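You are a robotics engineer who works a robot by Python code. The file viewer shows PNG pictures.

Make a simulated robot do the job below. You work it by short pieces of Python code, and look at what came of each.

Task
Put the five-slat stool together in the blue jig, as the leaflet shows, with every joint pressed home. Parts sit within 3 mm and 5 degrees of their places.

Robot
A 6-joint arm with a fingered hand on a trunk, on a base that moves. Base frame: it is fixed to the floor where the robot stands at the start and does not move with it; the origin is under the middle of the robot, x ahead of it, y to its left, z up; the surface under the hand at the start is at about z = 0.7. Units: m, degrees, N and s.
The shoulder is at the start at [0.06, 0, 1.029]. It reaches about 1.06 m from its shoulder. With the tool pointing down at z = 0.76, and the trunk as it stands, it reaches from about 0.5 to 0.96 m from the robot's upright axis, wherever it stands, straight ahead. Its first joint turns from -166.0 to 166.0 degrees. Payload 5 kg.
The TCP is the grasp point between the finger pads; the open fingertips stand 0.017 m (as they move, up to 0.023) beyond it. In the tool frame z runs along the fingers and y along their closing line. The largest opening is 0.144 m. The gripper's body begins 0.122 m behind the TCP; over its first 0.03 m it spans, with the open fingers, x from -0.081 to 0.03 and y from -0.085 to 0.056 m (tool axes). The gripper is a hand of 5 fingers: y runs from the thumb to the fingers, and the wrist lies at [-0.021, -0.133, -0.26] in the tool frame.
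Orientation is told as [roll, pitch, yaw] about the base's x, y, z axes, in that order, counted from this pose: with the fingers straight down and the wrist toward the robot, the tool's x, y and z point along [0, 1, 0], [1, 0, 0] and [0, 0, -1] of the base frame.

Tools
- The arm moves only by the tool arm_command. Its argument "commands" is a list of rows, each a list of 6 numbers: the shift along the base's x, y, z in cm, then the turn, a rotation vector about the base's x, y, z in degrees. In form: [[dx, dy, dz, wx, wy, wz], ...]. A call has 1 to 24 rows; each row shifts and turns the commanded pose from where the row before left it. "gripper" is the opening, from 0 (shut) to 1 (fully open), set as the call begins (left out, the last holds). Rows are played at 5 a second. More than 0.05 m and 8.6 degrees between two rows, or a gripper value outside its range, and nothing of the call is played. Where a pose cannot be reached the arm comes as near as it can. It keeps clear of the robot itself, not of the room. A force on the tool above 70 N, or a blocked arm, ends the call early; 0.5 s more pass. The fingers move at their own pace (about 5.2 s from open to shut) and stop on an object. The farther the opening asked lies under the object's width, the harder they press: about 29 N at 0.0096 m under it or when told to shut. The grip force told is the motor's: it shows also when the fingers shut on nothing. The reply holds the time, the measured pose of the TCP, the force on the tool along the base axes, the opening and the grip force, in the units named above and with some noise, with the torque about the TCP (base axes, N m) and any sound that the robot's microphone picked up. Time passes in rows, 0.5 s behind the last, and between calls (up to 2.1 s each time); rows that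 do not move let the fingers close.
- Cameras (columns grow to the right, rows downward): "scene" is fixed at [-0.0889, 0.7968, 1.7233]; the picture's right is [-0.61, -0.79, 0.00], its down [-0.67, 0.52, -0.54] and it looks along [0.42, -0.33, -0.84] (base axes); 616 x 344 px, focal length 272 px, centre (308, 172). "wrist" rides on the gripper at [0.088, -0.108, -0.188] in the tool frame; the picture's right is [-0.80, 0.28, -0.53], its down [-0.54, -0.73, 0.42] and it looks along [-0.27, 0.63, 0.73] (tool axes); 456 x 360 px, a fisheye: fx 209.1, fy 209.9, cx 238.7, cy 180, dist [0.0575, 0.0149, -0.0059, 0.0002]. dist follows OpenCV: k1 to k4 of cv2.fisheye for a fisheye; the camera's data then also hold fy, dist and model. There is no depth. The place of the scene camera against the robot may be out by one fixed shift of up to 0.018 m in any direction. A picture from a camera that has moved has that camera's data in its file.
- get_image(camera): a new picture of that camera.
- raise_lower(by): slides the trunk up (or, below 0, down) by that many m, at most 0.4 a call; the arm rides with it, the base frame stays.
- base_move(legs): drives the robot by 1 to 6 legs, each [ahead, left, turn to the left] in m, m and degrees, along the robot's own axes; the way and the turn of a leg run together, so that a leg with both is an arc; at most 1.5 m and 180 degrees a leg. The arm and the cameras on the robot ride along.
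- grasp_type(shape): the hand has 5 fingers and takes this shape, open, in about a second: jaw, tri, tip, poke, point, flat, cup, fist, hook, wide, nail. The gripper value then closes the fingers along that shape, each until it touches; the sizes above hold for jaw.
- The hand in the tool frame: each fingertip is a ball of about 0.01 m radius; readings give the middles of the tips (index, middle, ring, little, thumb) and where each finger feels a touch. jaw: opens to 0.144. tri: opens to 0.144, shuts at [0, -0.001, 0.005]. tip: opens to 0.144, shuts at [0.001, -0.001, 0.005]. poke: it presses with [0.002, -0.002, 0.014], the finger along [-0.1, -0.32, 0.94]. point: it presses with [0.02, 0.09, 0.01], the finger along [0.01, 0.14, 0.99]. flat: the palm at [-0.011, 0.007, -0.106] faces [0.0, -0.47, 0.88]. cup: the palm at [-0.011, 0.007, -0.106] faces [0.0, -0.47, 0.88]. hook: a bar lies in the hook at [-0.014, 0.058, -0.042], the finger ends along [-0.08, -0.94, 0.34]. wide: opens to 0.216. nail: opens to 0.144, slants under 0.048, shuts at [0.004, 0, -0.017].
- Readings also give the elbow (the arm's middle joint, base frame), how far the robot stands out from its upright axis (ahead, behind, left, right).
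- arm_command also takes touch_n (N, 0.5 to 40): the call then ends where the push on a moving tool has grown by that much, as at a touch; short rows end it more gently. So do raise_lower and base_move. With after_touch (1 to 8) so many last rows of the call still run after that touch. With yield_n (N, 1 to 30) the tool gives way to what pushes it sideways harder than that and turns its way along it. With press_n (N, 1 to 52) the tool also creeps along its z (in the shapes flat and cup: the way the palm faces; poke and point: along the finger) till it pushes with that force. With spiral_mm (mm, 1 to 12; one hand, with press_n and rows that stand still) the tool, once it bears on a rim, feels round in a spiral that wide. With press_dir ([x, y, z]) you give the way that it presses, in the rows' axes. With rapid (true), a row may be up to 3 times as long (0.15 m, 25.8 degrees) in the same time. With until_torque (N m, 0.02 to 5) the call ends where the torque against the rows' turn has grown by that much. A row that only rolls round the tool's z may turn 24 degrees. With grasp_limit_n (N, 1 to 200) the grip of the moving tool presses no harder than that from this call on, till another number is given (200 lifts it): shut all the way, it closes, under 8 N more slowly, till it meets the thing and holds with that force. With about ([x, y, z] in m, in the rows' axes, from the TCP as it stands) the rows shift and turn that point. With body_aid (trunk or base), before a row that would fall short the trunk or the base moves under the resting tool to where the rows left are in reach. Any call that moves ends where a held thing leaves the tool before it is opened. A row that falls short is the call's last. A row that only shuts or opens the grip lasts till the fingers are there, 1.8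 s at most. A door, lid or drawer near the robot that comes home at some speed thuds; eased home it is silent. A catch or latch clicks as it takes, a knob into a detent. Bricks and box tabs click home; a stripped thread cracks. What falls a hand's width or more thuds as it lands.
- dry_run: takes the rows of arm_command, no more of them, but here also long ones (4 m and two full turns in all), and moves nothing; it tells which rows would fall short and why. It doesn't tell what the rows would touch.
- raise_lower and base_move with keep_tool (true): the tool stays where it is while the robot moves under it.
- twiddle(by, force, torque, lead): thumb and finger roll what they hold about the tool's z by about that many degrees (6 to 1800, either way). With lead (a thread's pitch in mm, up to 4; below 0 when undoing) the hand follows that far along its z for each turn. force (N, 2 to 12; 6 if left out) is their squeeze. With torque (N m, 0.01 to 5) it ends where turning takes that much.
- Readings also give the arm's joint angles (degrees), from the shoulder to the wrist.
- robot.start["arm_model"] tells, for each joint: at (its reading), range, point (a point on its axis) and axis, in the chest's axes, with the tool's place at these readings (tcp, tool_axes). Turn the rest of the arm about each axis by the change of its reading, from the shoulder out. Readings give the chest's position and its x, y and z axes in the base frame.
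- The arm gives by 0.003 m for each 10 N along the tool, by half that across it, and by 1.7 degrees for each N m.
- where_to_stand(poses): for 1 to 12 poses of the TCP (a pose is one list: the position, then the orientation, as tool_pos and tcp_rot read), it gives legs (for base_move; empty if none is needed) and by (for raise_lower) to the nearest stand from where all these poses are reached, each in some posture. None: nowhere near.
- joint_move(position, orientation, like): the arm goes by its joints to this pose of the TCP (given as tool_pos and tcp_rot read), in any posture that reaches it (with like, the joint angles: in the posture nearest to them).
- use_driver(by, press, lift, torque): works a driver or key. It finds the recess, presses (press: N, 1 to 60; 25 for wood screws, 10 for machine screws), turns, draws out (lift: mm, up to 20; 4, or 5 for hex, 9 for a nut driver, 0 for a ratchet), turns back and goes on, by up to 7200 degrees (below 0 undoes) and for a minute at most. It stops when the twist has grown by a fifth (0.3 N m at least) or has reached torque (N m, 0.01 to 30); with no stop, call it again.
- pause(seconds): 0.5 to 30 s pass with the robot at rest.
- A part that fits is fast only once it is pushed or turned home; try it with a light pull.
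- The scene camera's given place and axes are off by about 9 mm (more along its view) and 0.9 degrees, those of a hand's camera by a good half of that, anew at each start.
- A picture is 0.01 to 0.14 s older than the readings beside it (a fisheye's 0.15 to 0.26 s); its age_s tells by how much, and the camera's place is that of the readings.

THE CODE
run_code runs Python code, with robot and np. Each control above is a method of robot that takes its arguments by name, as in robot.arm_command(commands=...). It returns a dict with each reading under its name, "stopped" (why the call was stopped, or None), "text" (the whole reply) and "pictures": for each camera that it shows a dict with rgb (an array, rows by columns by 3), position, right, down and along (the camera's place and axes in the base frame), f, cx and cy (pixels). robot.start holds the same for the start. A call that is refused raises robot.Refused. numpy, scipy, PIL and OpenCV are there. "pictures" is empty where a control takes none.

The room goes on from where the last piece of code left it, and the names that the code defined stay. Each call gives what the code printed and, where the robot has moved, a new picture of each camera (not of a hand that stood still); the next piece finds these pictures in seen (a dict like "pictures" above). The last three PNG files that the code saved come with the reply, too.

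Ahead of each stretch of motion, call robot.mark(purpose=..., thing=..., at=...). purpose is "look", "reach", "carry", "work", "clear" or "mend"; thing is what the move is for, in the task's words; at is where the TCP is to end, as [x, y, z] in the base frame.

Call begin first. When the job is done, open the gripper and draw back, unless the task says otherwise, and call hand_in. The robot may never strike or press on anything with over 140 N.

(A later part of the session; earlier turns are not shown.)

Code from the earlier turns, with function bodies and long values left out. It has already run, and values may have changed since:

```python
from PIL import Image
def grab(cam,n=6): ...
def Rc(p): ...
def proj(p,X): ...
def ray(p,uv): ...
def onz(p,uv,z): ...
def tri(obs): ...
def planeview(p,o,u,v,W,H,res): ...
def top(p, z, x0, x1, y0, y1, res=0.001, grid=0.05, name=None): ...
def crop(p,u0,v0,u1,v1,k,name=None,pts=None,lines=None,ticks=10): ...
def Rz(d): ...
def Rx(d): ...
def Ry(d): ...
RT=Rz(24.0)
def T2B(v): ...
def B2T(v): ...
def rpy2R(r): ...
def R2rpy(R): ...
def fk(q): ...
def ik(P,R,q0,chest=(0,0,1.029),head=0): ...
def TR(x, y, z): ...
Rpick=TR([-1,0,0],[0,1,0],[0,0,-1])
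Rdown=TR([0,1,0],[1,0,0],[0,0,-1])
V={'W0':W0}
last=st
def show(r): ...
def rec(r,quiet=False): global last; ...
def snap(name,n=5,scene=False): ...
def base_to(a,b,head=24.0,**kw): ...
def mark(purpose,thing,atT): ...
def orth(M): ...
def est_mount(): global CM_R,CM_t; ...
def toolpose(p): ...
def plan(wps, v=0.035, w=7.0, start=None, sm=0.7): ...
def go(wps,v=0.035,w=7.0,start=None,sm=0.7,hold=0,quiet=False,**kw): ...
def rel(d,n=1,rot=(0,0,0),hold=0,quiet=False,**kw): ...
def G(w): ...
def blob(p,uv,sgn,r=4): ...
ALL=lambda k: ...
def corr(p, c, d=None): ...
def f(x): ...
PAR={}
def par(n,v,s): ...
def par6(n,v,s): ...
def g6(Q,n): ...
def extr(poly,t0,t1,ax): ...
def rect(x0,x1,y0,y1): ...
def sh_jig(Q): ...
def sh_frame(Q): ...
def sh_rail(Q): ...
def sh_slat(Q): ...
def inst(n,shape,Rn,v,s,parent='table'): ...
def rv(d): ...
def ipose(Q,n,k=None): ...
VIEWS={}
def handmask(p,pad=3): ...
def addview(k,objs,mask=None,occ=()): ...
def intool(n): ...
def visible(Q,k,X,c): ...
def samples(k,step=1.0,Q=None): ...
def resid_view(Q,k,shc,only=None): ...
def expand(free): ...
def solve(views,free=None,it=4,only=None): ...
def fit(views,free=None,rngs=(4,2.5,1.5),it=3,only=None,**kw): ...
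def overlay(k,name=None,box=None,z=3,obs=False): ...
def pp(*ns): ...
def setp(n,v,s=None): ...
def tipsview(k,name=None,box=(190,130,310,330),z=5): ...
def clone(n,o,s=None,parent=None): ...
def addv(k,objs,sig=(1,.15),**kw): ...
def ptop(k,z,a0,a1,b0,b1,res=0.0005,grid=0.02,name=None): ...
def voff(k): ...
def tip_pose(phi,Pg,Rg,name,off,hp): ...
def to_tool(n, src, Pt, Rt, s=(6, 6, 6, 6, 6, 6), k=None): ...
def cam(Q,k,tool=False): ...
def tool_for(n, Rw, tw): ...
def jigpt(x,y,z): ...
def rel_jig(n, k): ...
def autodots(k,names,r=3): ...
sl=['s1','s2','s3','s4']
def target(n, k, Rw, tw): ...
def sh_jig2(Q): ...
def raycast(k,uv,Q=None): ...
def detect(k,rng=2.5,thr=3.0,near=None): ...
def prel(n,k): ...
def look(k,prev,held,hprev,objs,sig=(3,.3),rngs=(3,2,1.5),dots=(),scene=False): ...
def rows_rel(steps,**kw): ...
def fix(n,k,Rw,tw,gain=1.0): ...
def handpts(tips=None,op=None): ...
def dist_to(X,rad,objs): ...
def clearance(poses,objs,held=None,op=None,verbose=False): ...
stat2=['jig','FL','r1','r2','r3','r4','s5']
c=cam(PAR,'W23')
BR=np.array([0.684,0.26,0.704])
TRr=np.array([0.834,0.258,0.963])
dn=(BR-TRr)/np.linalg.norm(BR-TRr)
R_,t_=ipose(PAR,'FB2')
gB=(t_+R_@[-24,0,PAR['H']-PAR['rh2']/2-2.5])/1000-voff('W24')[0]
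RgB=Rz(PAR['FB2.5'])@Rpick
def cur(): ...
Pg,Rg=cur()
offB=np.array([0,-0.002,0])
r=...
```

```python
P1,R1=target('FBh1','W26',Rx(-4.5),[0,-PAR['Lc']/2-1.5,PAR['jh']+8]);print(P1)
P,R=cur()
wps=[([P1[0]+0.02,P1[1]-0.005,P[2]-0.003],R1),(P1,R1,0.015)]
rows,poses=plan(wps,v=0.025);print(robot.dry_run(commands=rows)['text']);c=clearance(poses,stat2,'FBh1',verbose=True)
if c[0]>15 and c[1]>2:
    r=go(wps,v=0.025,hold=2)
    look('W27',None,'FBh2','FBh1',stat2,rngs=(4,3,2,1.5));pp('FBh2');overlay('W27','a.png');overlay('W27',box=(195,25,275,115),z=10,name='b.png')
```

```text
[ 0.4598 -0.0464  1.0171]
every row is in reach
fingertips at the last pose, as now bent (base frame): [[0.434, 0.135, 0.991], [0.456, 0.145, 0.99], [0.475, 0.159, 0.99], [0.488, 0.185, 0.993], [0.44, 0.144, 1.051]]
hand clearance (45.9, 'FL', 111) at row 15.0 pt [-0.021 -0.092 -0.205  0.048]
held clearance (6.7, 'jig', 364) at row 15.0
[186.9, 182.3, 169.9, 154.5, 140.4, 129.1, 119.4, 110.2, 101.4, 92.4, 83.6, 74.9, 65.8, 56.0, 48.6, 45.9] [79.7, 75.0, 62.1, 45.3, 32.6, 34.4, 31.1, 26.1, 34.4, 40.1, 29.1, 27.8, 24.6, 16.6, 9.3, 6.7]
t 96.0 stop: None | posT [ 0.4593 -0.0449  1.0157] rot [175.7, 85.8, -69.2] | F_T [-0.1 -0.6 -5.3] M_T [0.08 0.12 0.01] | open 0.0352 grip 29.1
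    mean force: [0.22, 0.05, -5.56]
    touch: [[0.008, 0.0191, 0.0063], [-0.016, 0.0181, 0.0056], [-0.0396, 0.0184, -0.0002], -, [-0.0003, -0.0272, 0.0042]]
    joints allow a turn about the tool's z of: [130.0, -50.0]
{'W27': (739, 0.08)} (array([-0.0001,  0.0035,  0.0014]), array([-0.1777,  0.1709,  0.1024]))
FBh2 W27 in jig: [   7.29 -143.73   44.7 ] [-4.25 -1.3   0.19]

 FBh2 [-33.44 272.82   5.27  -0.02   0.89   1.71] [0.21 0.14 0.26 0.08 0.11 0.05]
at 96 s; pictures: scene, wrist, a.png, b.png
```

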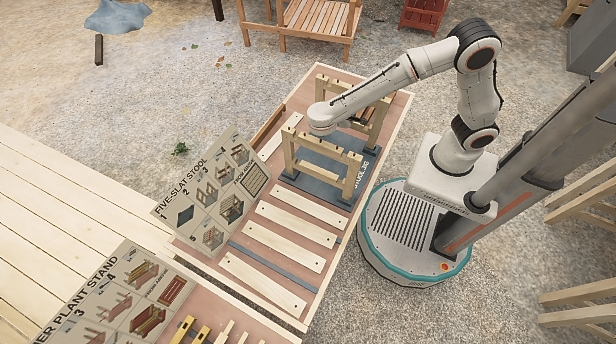

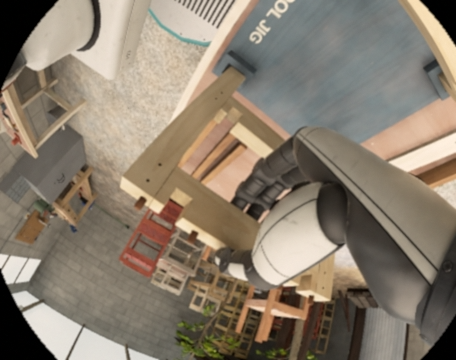

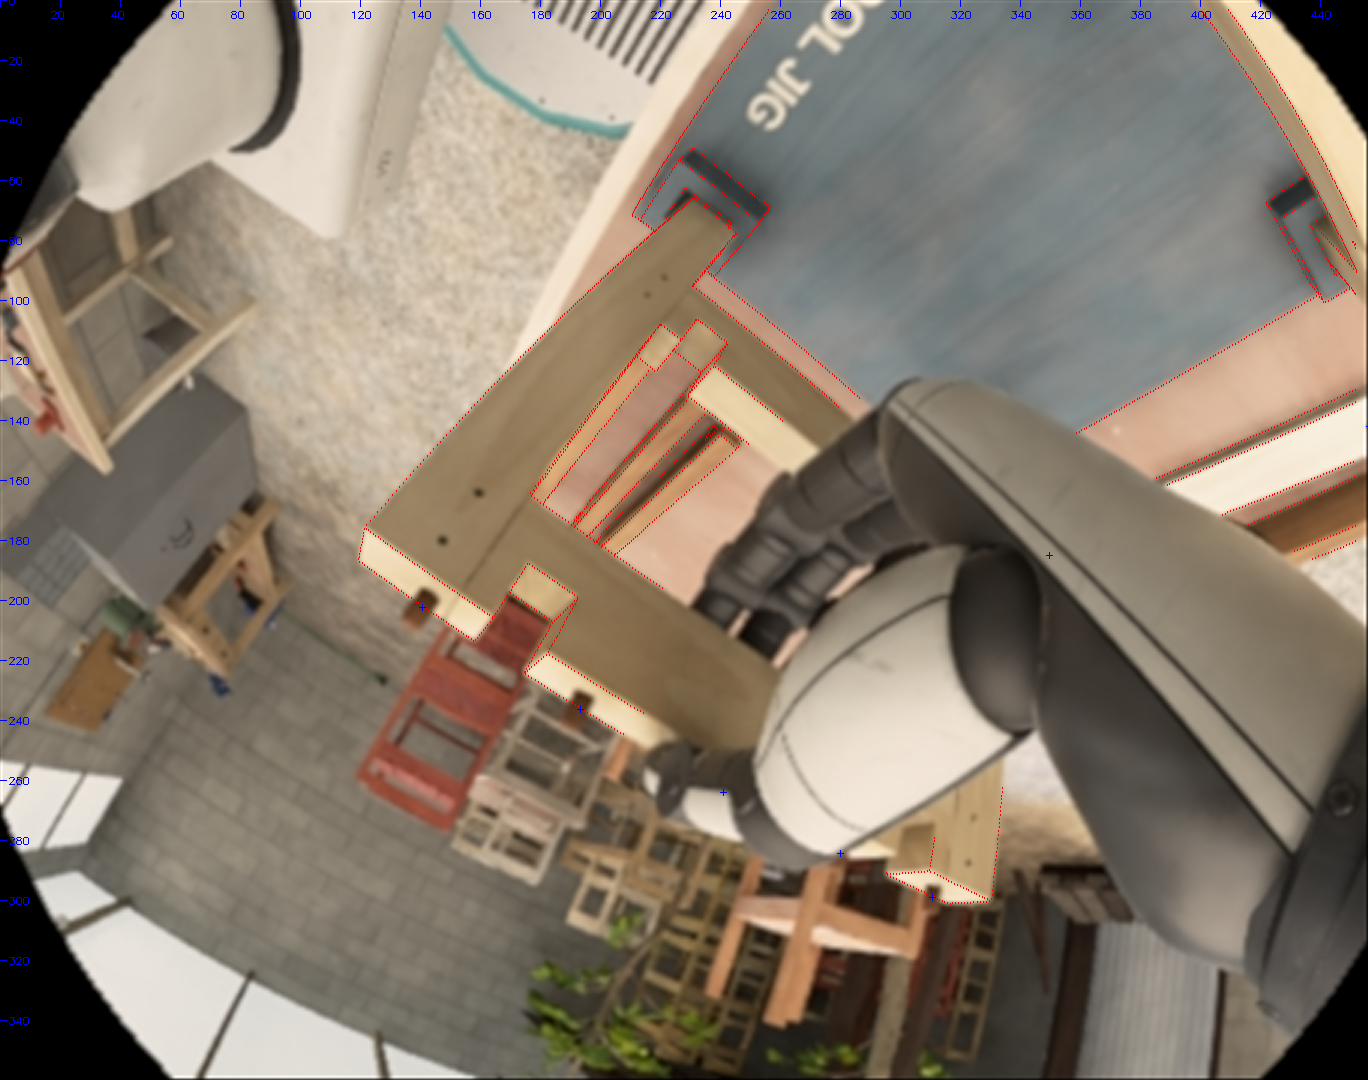

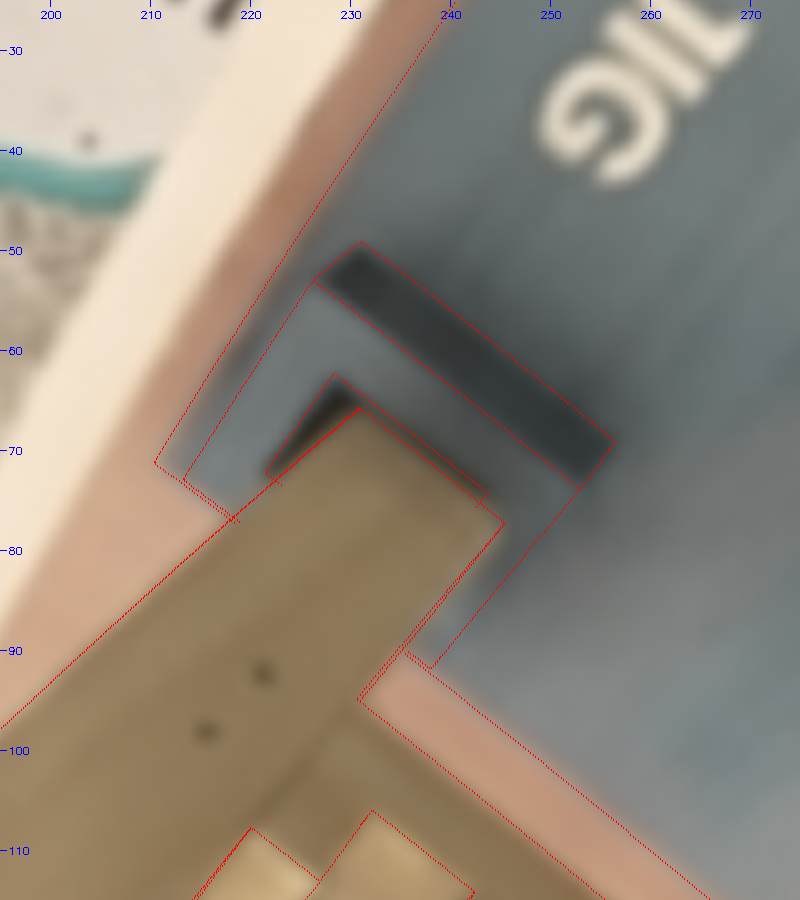

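```python
d=fix('FBh2','W27',Rx(-4.5),[0,-PAR['Lc']/2-1.5,PAR['jh']+5.5]);print(d)
r=rows_rel([d/2,d/2,(0,0,0),(0,0,0)])
R_,t_=look('W28','W27','FBh3','FBh2',stat2);pp('FBh3');overlay('W28',box=(195,25,275,115),z=10,name='b.png');
```

```text
[-1.0591 -1.701  -2.2488 -0.2492  1.2869 -0.24  ]
t 97.1 stop: None | posT [ 0.4586 -0.0478  1.0135] rot [159.3, 85.3, -85.5] | F_T [ 0.3 -0.3 -5.2] M_T [ 0.05  0.06 -0.05] | open 0.0352 grip 28.8
    mean force: [-0.24, -0.23, -5.38]
    touch: [[0.0067, 0.0191, 0.0066], [-0.0155, 0.0176, 0.0062], [-0.0384, 0.0185, 0.0], -, [-0.0008, -0.0269, 0.004]]
    joints allow a turn about the tool's z of: [130.0, -50.0]
{'W28': (716, 0.08)} (array([-0.0007,  0.0034,  0.0015]), array([-0.1293,  0.2013,  0.0689]))
FBh3 W28 in jig: [  -3.82 -147.83   42.48] [-4.58  0.75  0.03]

 FBh3 [-30.37 273.27   5.46   0.02   1.09   0.99] [0.22 0.14 0.24 0.08 0.1  0.05]
at 97 s; pictures: scene, wrist, b.png
```

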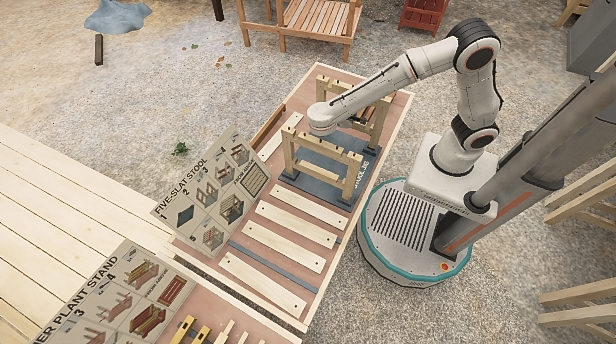

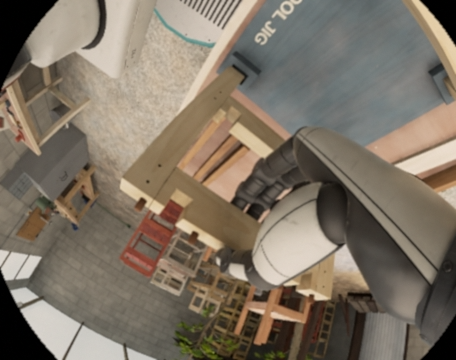

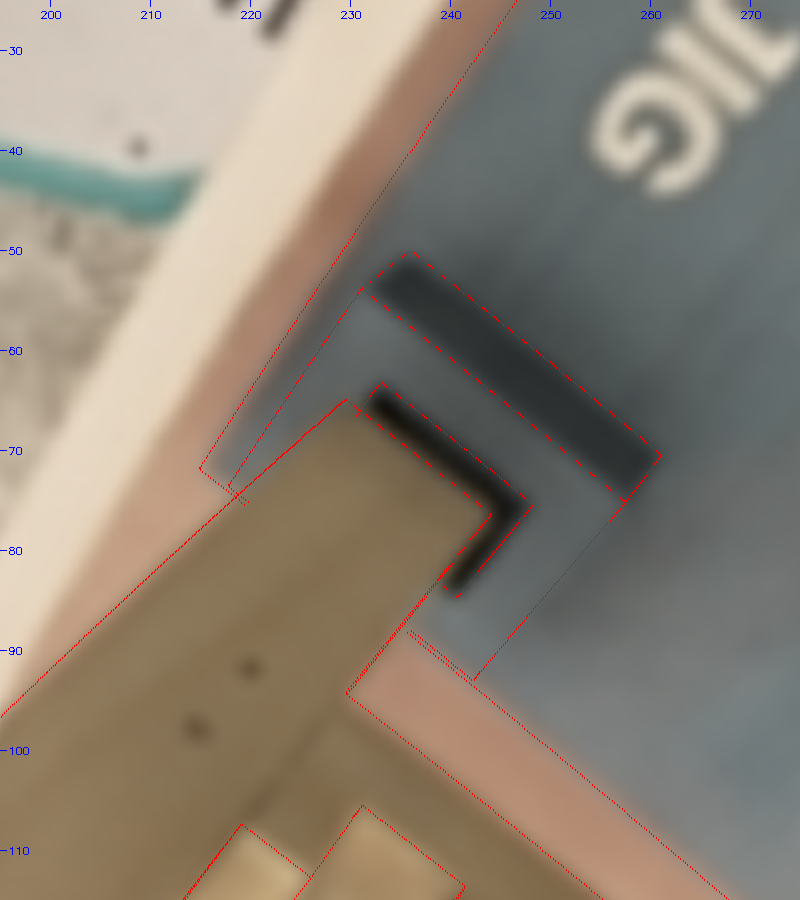

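```python
r=rows_rel([(0.3,0.8,-0.5,0,-0.68,0),(0,0,-1)]+[(0,0,-2.5)]*3+[(0,0,-4)]*2,touch_n=4)
R_,t_=look('W29','W28','FBh4','FBh3',stat2);pp('FBh4');overlay('W29',box=(195,25,275,115),z=10,name='b.png');
```

```text
t 99.0 stop: None | posT [ 0.46   -0.0456  0.9962] rot [169.2, 85.5, -75.8] | F_T [-0.9 -0.6 -4.9] M_T [ 0.06  0.15 -0.04] | open 0.0352 grip 29.1
    touch: [[0.007, 0.0189, 0.0061], [-0.0166, 0.0179, 0.0065], [-0.0382, 0.0179, 0.0001], -, [-0.0005, -0.0267, 0.004]]
    joints allow a turn about the tool's z of: [130.0, -50.0]
{'W29': (680, 0.09)} (array([0.0004, 0.0023, 0.0013]), array([-0.1555,  0.2483,  0.1205]))
FBh4 W29 in jig: [   0.73 -146.22   25.94] [-4.44 -0.02 -0.18]

 FBh4 [-30.28 273.25   5.09  -0.07   1.23   0.97] [0.21 0.14 0.26 0.08 0.1  0.05]
at 99 s; pictures: scene, wrist, b.png
```

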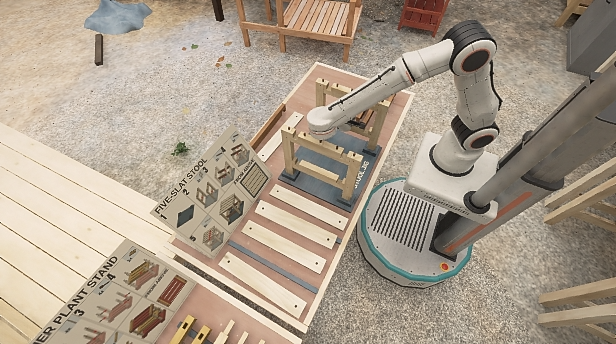

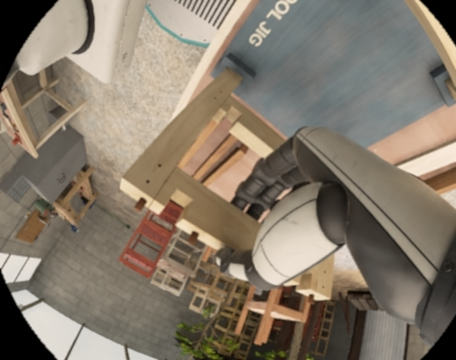

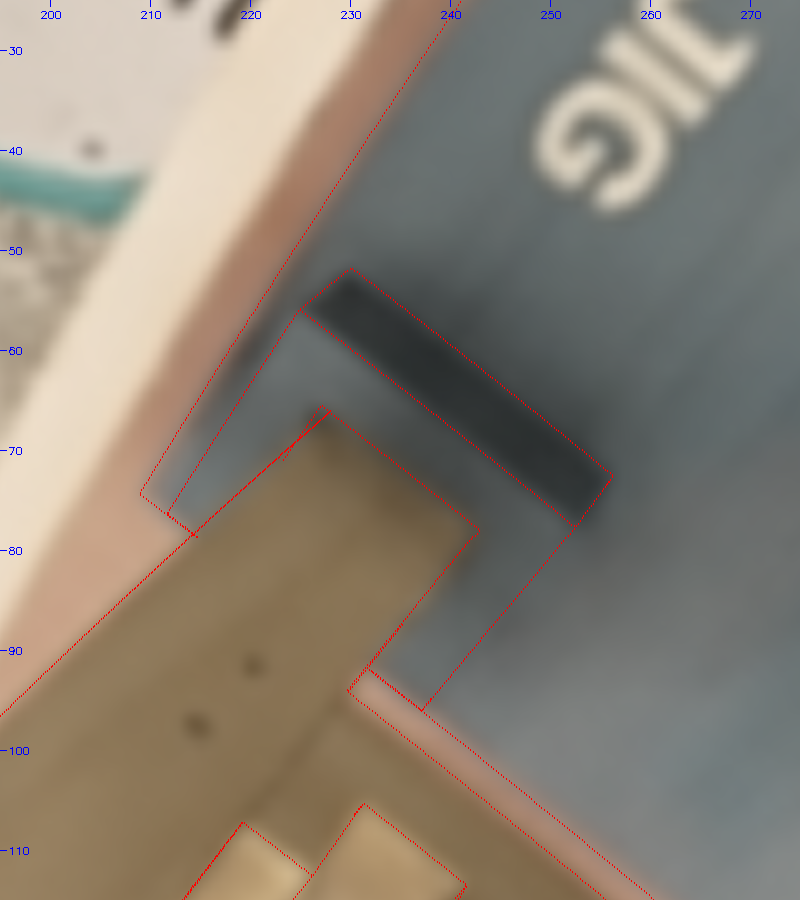

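```python
P1,R1=target('FBh4','W29',np.eye(3),[0.3,-PAR['Lc']/2-0.5,PAR['jh']-16])
mark('work','second side frame',P1-[0,0,0.009])
r=go([(P1,R1),(P1-[0,0,0.008],R1)],v=0.006,w=1.5,touch_n=12)
if not r['stopped']:
    r=rec(robot.arm_command(commands=[[0]*6]*7,press_n=42,press_dir=[0,0,-1]))
    print(r['fingertips'])
    clone('tmp','FBh4');PAR['tmp.1']+=(r['fingertips'][4][1]+0.0345)*1000
    R_,t_=look('W30','W29','FBh5','tmp',stat2);pp('FBh5')
```

```text
t 101.0 stop: None | posT [ 0.4597 -0.0661  0.9849] rot [100.6, 89.2, -144.4] | F_T [ 0.4 -0.4 -6. ] M_T [ 0.11  0.14 -0.03] | open 0.035 grip 28.9
    touch: [[0.0075, 0.0191, 0.0062], [-0.0157, 0.0174, 0.0051], [-0.039, 0.0182, -0.0004], -, [-0.0015, -0.0268, 0.0041]]
    joints allow a turn about the tool's z of: [130.0, -60.0]
t 102.7 stop: None | posT [ 0.46   -0.0674  0.975 ] rot [-173.0, 89.2, -57.7] | F_T [-0.6  0.5 29.5] M_T [-0.3  -0.08  0.  ] | open 0.0334 grip 28.8
    mean force: [-1.26, 0.0, 19.17]
    touch: [[0.0082, 0.0086, 0.0038], [-0.0148, 0.0083, 0.0034], -, -, [-0.0016, -0.0368, 0.0037]]
    joints allow a turn about the tool's z of: [130.0, -60.0]
[[0.0078, 0.0168, 0.0037], [-0.0155, 0.0176, 0.0036], [-0.039, 0.0205, -0.001], [-0.0612, 0.0224, -0.0171], [-0.0016, -0.0441, 0.005]]
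{'W30': (628, 0.09)} (array([0.0013, 0.0008, 0.    ]), array([-0.0062,  0.1271,  0.2447]))
FBh5 W30 in jig: [  -0.07 -146.34   11.45] [ 0.16  0.12 -0.22]

 FBh5 [-25.15 264.96   1.65  -0.85   1.46  -0.03] [0.21 0.13 0.3  0.09 0.09 0.04]
at 103 s; pictures: scene, wrist
```

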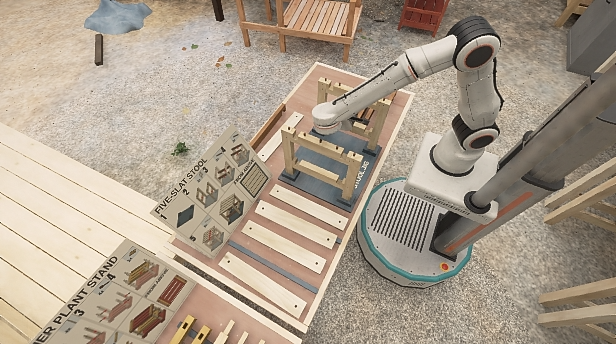

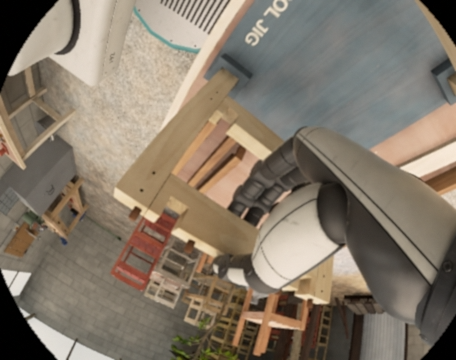

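```python
inst('FR',sh_frame,np.eye(3),[0,-PAR['Lc']/2-0.3,11.4,0,0,0],[1.5,1.5,1,1.5,.3,.5],'jig')
mark('clear','second side frame',[0.48,-0.01,1.11])
r=rows_rel([(0,0,6),(0,0,6),(0,0,5),(0,0,2),(0,0,0),(0,0,0)],gripper=G(0.075))
P,R=cur()
if r['opening']>0.065:
    Rm=RT@Rx(25)@RT.T@R
    wps=[(P+[0,0.045,0.003],R,0.02),([0.48,-0.015,1.11],Rm),([0.59,-0.33,1.07],Rdown)]
    rows,poses=plan(wps);d=robot.dry_run(commands=rows[:24]);print(len(rows),d['text']);c=clearance(poses,['FL','FR'],verbose=True)
    q=last['joint angles']
    for P_,R_ in poses[::3]: q,e,_=ik(T2B(P_),R_,q,last['chest position'],24.2);print(q.round(),round(e))
    if c[0]>5 and d['text'].startswith('every'):
        mark('reach','first low rail',[0.379,-0.33,0.735])
        r=go(wps,gripper=G(0.075))
        if not r['stopped']: r=base_to(-0.235,-0.08)
        stat3=['jig','FL','FR','r1','r2','r3','r4','s5']
        snap('W31',scene=True);addv('W31',stat3,sig=(3,.3))
        print(fit(['W31'],['vW31','FR'],rngs=(4,2.5,1.5)));pp('FR');print(voff('W31'));overlay('W31','a.png')
```

```text
t 104.1 stop: None | posT [ 0.4609 -0.0654  0.9853] rot [97.8, 89.2, -146.8] | F_T [0.1 0.1 0.2] M_T [ 0.04  0.01 -0.03] | open 0.0747 grip 0.0
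    mean force: [0.41, 0.19, -0.09]
    joints allow a turn about the tool's z of: [130.0, -60.0]
24 every row is in reach
fingertips at the last pose, as now bent (base frame): [[0.713, -0.035, 1.063], [0.723, -0.056, 1.064], [0.733, -0.078, 1.069], [0.744, -0.096, 1.086], [0.628, -0.082, 1.065]]
hand clearance (12.0, 'FR', 52) at row 0.0 pt [-0.001 -0.051  0.004  0.013]
[12.0, 12.3, 13.9, 20.0, 24.2, 32.3, 41.8, 55.5, 54.3, 45.6, 39.2, 38.0, 37.7, 43.0, 54.2, 69.0, 86.7, 105.3, 126.1, 147.9, 169.6, 192.2, 214.4, 230.7, 236.3] []
[-31.  22.   0. 107. -77. 105. -77.] 0
[-34.  23.   0. 103. -76. 109. -79.] 0
[-30.  13.   0.  94. -67. 112. -94.] 0
[-19.   9.   0.  89. -55. 107. -93.] 0
[ -7.   6.   0.  90. -43.  95. -83.] 0
[  6.   5.   0.  90. -30.  84. -75.] 0
[ 18.   6.   0.  91. -15.  74. -69.] 0
[ 28.   7.   0.  92.   0.  64. -64.] 0
[ 34.   9.   0.  92.  10.  58. -61.] 0
t 110.2 stop: None | posT [ 0.5885 -0.3311  1.069 ] rot [0.0, -0.1, 24.2] | F_T [ 0.8  0.2 -0.1] M_T [ 0.01 -0.04 -0.03] | open 0.0743 grip 0.0
    joints allow a turn about the tool's z of: [140.0, -80.0]
t 112.0 stop: None | posT [ 0.3799 -0.3399  1.0693] rot [0.0, -0.2, 24.0] | F_T [-0.7 -0.3 -0.5] M_T [-0.01  0.06 -0.01] | open 0.0743 grip 0.0
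{'W31': (989, 0.07)}

 FR [   0.03 -145.04   11.33    0.34    0.04    0.05] [0.37 0.35 0.52 0.09 0.07 0.06] 
(array([-0.0012,  0.002 ,  0.0014]), array([ 0.2012, -0.4085,  0.0973]))
at 112 s; pictures: scene, wrist, a.png
```

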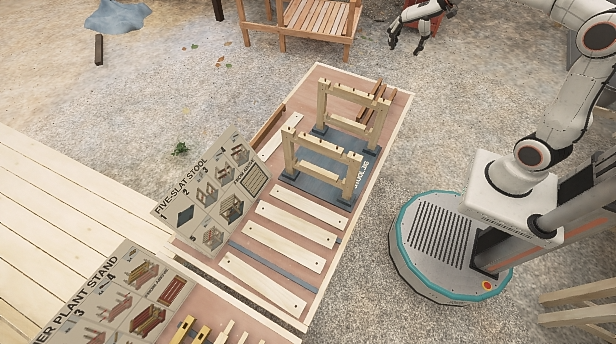

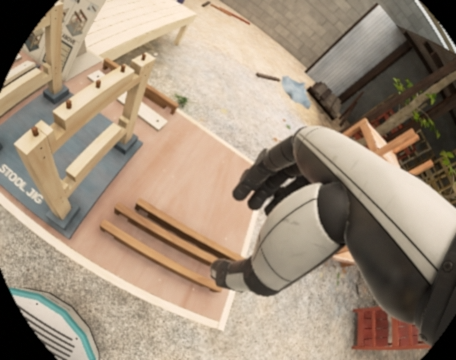

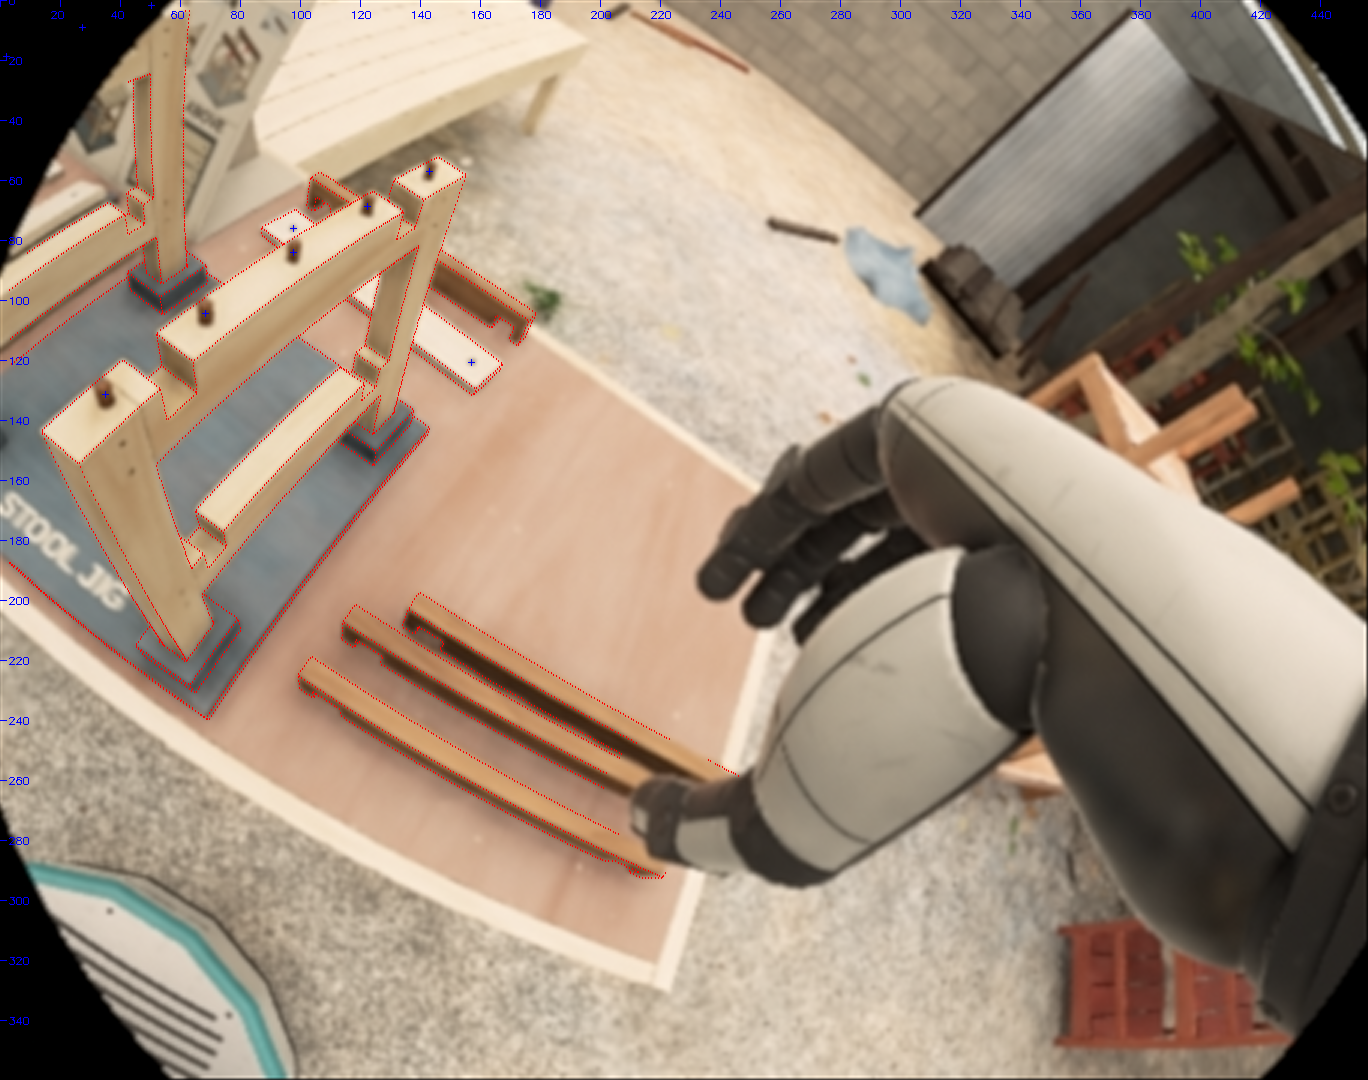

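```python
def railgrasp(n,z=0.7345,off=np.zeros(3),dx=0):
    R_,t_=ipose(PAR,n);g=(t_+R_@[1.0+dx,8,0])/1000-off;g[2]=z
    return g,Rz(PAR[n+'.5'])@Rdown
g,Rg=railgrasp('r1',off=np.array([0.0005,0.0025,0]));print(g)
r=go([(g+[0,0,0.04],Rg)],gripper=G(0.036),hold=1)
look('W32',None,None,None,stat3,rngs=(4,2.5,1.5))
o=voff('W32')[0];Pm=VIEWS['W32']['tool'][0]+o;d=(railgrasp('r1')[0]-Pm)*1000;print(d,last['fingertips'])
if abs(d[0])<5:
    r=rows_rel([(d[0]/2,d[1]/2,d[2]*0.2),(d[0]/2,d[1]/2,d[2]*0.3),(0,0,d[2]*0.3),(0,0,d[2]*0.2)],touch_n=5)
    snap('W33',scene=True)
    if not r['stopped']:
        r=rel([0,0,0],1,gripper=0,hold=2);print(r['fingertips'])
    to_tool('r1h0','r1',cur()[0]+o,cur()[1])
    stat4=['jig','FL','FR','r2','r3','r4','s5']
    look('W34','W32','r1h1','r1h0',stat4);pp('r1h1');overlay('W34','a.png');crop(V['W33'],180,130,320,290,7,'b.png')
```

```text
[ 0.3805 -0.3305  0.7345]
t 114.5 stop: None | posT [ 0.382  -0.3315  0.7741] rot [0.3, 0.3, 23.6] | F_T [ 1.2 -0.2  0.6] M_T [0.01 0.03 0.  ] | open 0.0376 grip 0.0
    joints allow a turn about the tool's z of: [20.0, -90.0]
{'W32': (957, 0.08)} (array([-0.0005,  0.0018,  0.0022]), array([0.1006, 0.0812, 0.0629]))
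[ -1.6739   0.5651 -41.3275] [[0.0086, 0.0284, 0.0051], [-0.015, 0.0282, 0.0049], [-0.0393, 0.0296, 0.0009], [-0.0596, 0.0317, -0.0171], [0.0001, -0.0287, 0.0038]]
t 116.5 stop: stopped in row 4: the force on the tool changed by as much as was asked; the commanded pose now lies on the row's line, as far along as the tool got | posT [ 0.3801 -0.3313  0.7492] rot [0.2, 0.0, 23.7] | F_T [-0.1 -0.9  1.3] M_T [-0.   -0.05  0.01] | open 0.0376 grip 0.1
    touch: [-, [-0.0156, 0.0486, 0.0029], -, -, -]
    joints allow a turn about the tool's z of: [20.0, -100.0]
    stopped in row 4: the force on the tool changed by as much as was asked; the commanded pose now lies on the row's line, as far along as the tool got
{'W34': (893, 0.07)} (array([-0.0004,  0.0033,  0.0004]), array([-0.1371, -0.1502,  0.0694]))
r1h1 W34 in jig: [-105.7  -411.3    -0.32] [-0.06  0.16 -0.83]

 r1h1 [-8.21 -0.53 48.58  0.33 -0.14  0.28] [0.38 0.23 0.55 0.26 0.31 0.15]
at 117 s; pictures: scene, wrist, a.png, b.png
```

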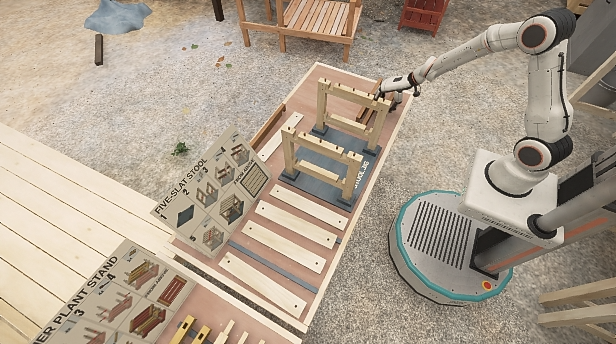

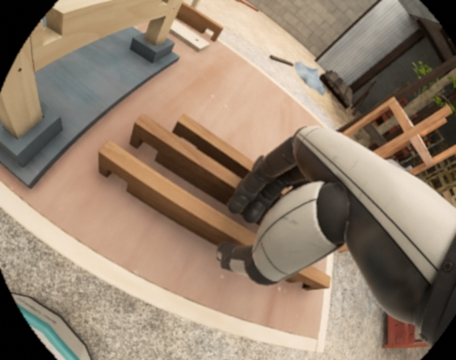

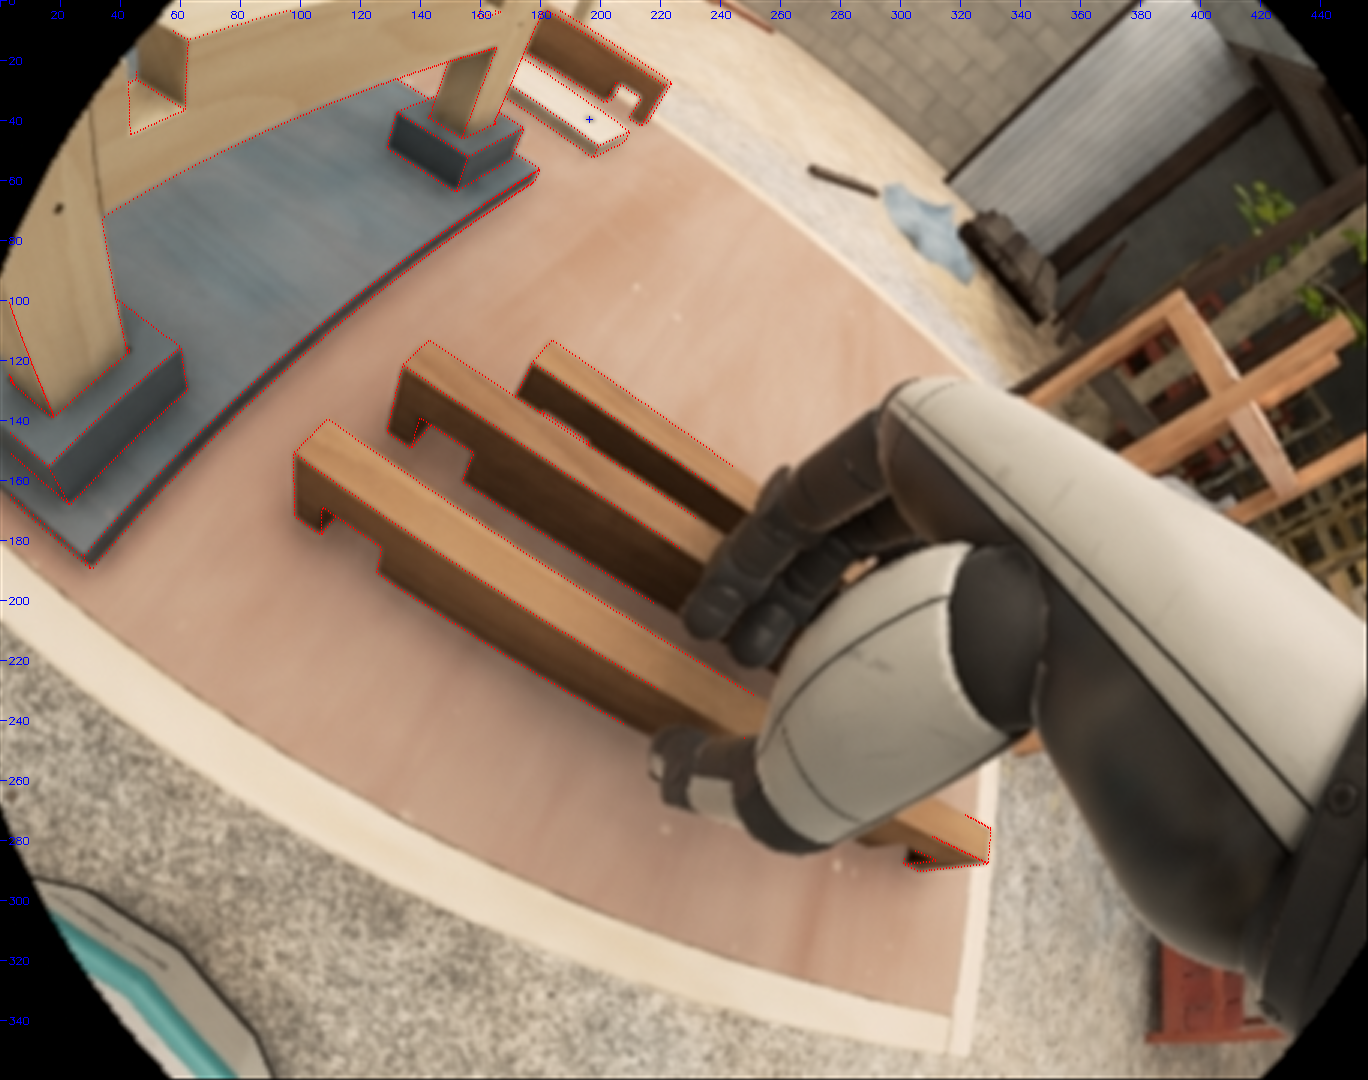

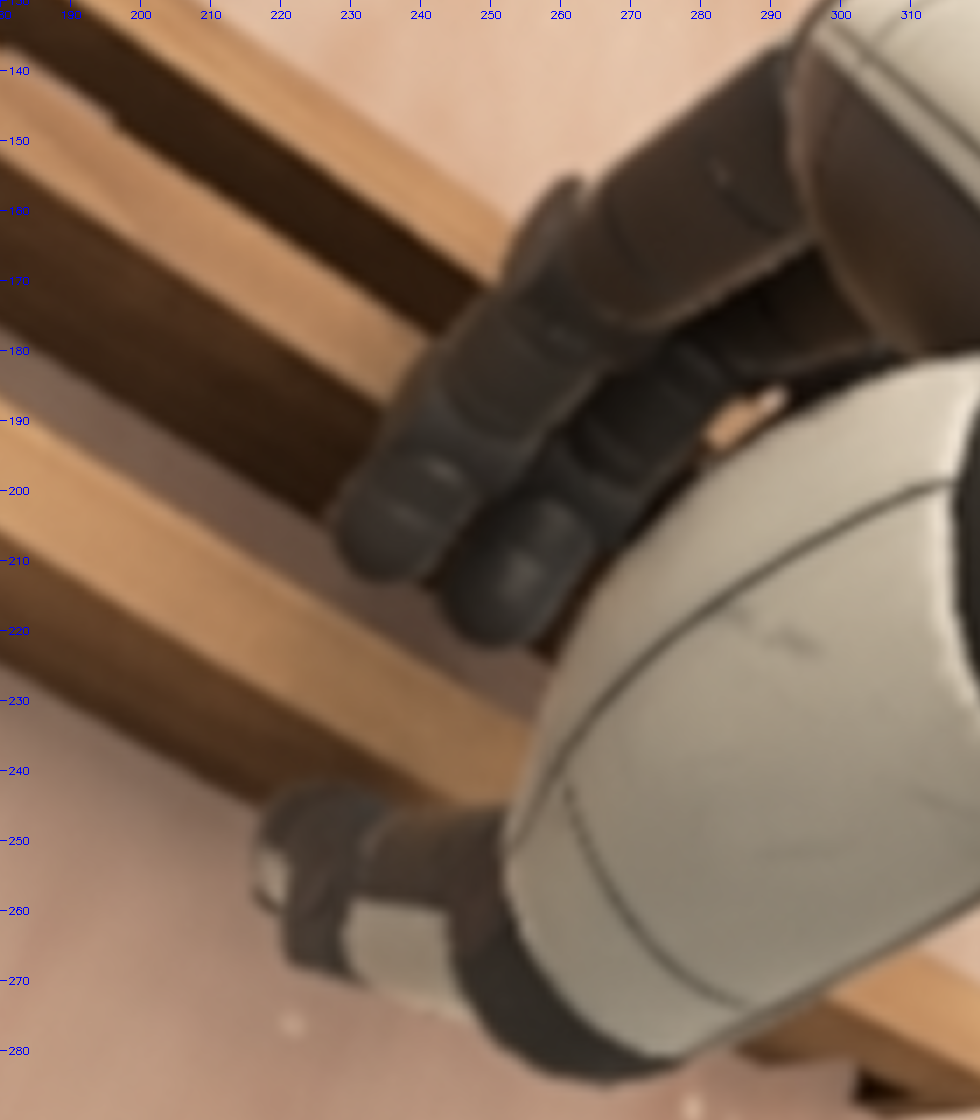

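```python
r=rows_rel([(-0.8,0,0),(-0.7,0,0),(0,0,-1),(0,0,-3),(0,0,-3),(0,0,-3)],touch_n=4,gripper=G(0.021))
print(r['fingertips'])
look('W35','W34','r1h2','r1h1',stat4,rngs=(6,4,2,1.5));pp('r1h2');overlay('W35','a.png',box=(80,90,340,310),z=5);
```

```text
t 119.0 stop: None | posT [ 0.378  -0.3291  0.7392] rot [0.0, 0.2, 23.3] | F_T [-0.2  0.4  0.8] M_T [0.02 0.02 0.02] | open 0.0205 grip 1.4
    touch: [-, [-0.0158, 0.0076, 0.0054], [-0.0388, 0.0075, 0.0009], -, [0.0001, -0.0094, 0.0034]]
    joints allow a turn about the tool's z of: [10.0, -100.0]
[[0.0093, 0.0212, 0.0058], [-0.0156, 0.0181, 0.0054], [-0.0394, 0.0175, 0.0015], [-0.0609, 0.0186, -0.017], [0.0003, -0.0216, 0.0045]]
{'W35': (873, 0.06)} (array([-0.0002,  0.0028,  0.0009]), array([-0.0448, -0.0037,  0.0036]))
r1h2 W35 in jig: [-106.12 -410.84   -0.92] [-0.25 -0.66 -1.6 ]

 r1h2 [-9.46  1.46 38.85 -0.7  -0.44  0.71] [0.36 0.22 0.5  0.25 0.28 0.14]
at 119 s; pictures: scene, wrist, a.png
```

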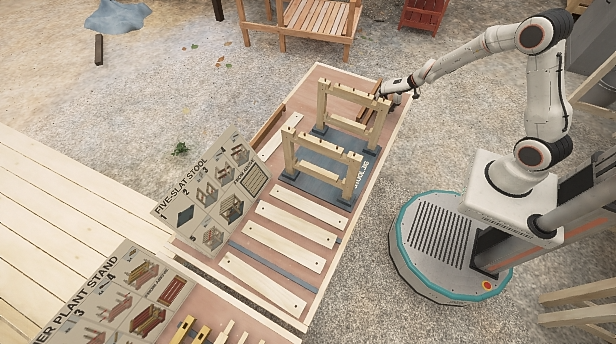

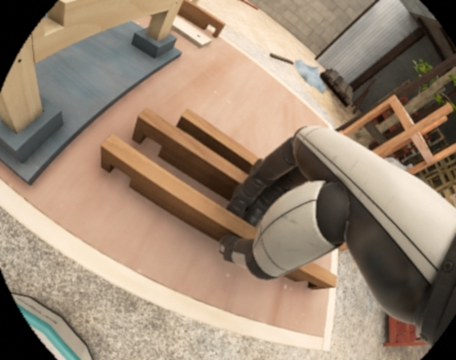

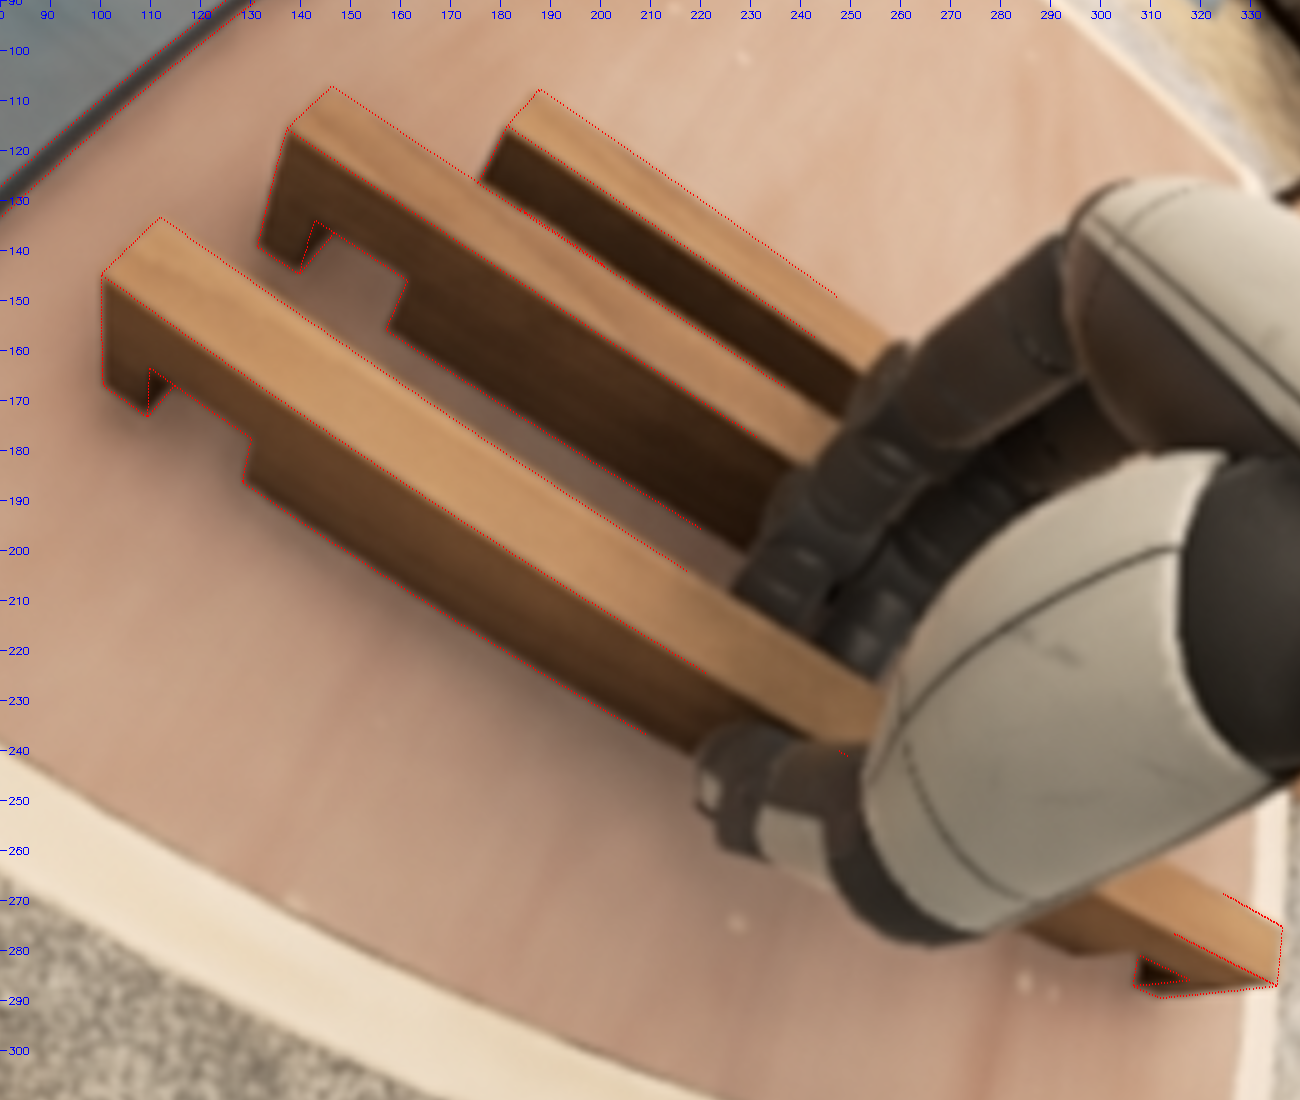

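```python
r=rows_rel([(0,0,-1.5),(0,0,0),(0,0,0),(0,0,0)],gripper=0);print(r['fingertips'])
def held_wp(n,x,y,z,yaw=0,pitch=0,off=np.zeros(3),v=None):
    Rj,t_=jigpt(x,y,z);P,R=tool_for(n,Rj@Rz(yaw)@Rx(pitch),t_)
    return (P-off,R) if v is None else (P-off,R,v)
OFF=np.array([-0.0004,0.0026,0.001])
look('W36','W35','r1h3','r1h2',stat4);pp('r1h3')
P,R=cur()
mark('carry','first low rail',held_wp('r1h3',PAR['nu'],0,97,off=OFF)[0])
wps=[(P+[-0.002,0,0.03],R,0.015),held_wp('r1h3',-205,-395,130,off=OFF),held_wp('r1h3',-205,-120,178,off=OFF),held_wp('r1h3',-145,-50,178,-25,off=OFF)]
rows,poses=plan(wps,v=0.03,w=6);d=robot.dry_run(commands=rows[:24]);print(len(rows),d['text']);c=clearance(poses[1:],stat4,'r1h3',verbose=True)
```

```text
t 120.0 stop: None | posT [ 0.3765 -0.3303  0.7375] rot [0.1, 0.1, 23.4] | F_T [-0.8 -1.1  2.3] M_T [ 0.01 -0.06  0.13] | open 0.0186 grip 29.1
    mean force: [-0.38, -1.04, 2.62]
    touch: [[0.0076, 0.0118, 0.0055], [-0.015, 0.0102, 0.0038], [-0.0392, 0.0106, 0.0004], -, [0.0004, -0.0084, 0.0036]]
    joints allow a turn about the tool's z of: [10.0, -100.0]
[[0.0077, 0.018, 0.0045], [-0.0157, 0.0178, 0.0054], [-0.0394, 0.0166, -0.0005], [-0.0598, 0.0165, -0.0162], [0.001, -0.0156, 0.0036]]
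{'W36': (802, 0.08)} (array([-0.0012,  0.0037,  0.0002]), array([-0.0208, -0.0568,  0.0471]))
r1h3 W36 in jig: [-103.51 -406.32   -6.  ] [-3.89 -0.29 -4.41]

 r1h3 [-4.64  5.02 42.82 -0.3  -3.95  3.64] [0.95 0.37 0.91 0.49 0.63 0.34] 
23 every row is in reach
fingertips at the last pose, as now bent (base frame): [[0.314, 0.169, 0.915], [0.315, 0.147, 0.913], [0.315, 0.122, 0.917], [0.316, 0.1, 0.932], [0.28, 0.161, 0.917]]
hand clearance (-22.9, 'FR', 52) at row 19.7 pt [-0.06   0.044 -0.073  0.013]
held clearance (19.9, 'FR', 246) at row 20.3
[15.6, 21.7, 33.9, 55.6, 83.2, 111.3, 139.6, 162.7, 173.4, 160.8, 132.3, 104.0, 76.7, 48.3, 21.0, 2.2, -0.3, -5.9, -14.5, -20.1, -18.7, -8.8, -5.1] [25.6, 26.6, 32.0, 47.8, 62.9, 71.8, 72.0, 71.7, 60.1, 47.2, 45.6, 45.6, 45.6, 45.6, 45.6, 45.6, 44.5, 39.2, 30.5, 23.7, 20.2, 20.0, 20.4]
at 120 s; pictures: scene, wrist
```

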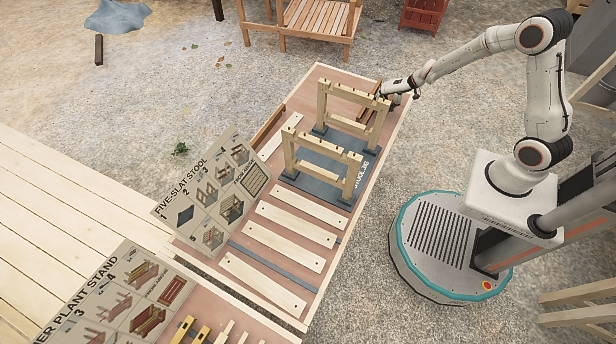

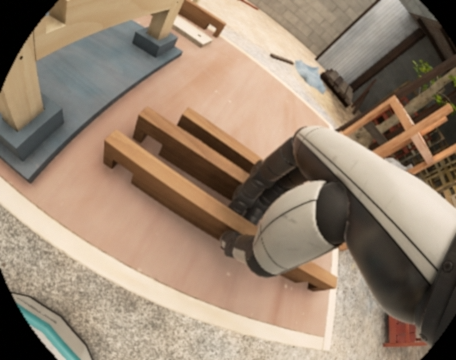

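```python
a=overlay('W36','a.png',box=(80,90,350,310),z=5,obs=True)
for i in range(6): PAR['r1h3.%d'%i]=PAR['r1h2.%d'%i]
PAR['r1h3.2']-=1.5;PAR['r1h3.1']+=1.5;PAR['r1h3.5']+=1
print(fit(['W36'],['vW36','r1h3'],rngs=(3,2,1.5)));prel('r1h3','W36');pp('r1h3')
a=overlay('W36','b.png',box=(80,90,350,310),z=5,obs=True)
```

```text
{'W36': (873, 0.07)}
r1h3 W36 in jig: [-106.41 -410.78   -0.15] [-0.1   0.6  -2.79]

 r1h3 [-9.13  2.19 36.97  0.62 -0.17  2.02] [0.35 0.22 0.47 0.25 0.26 0.14]
at 120 s; pictures: a.png, b.png
```

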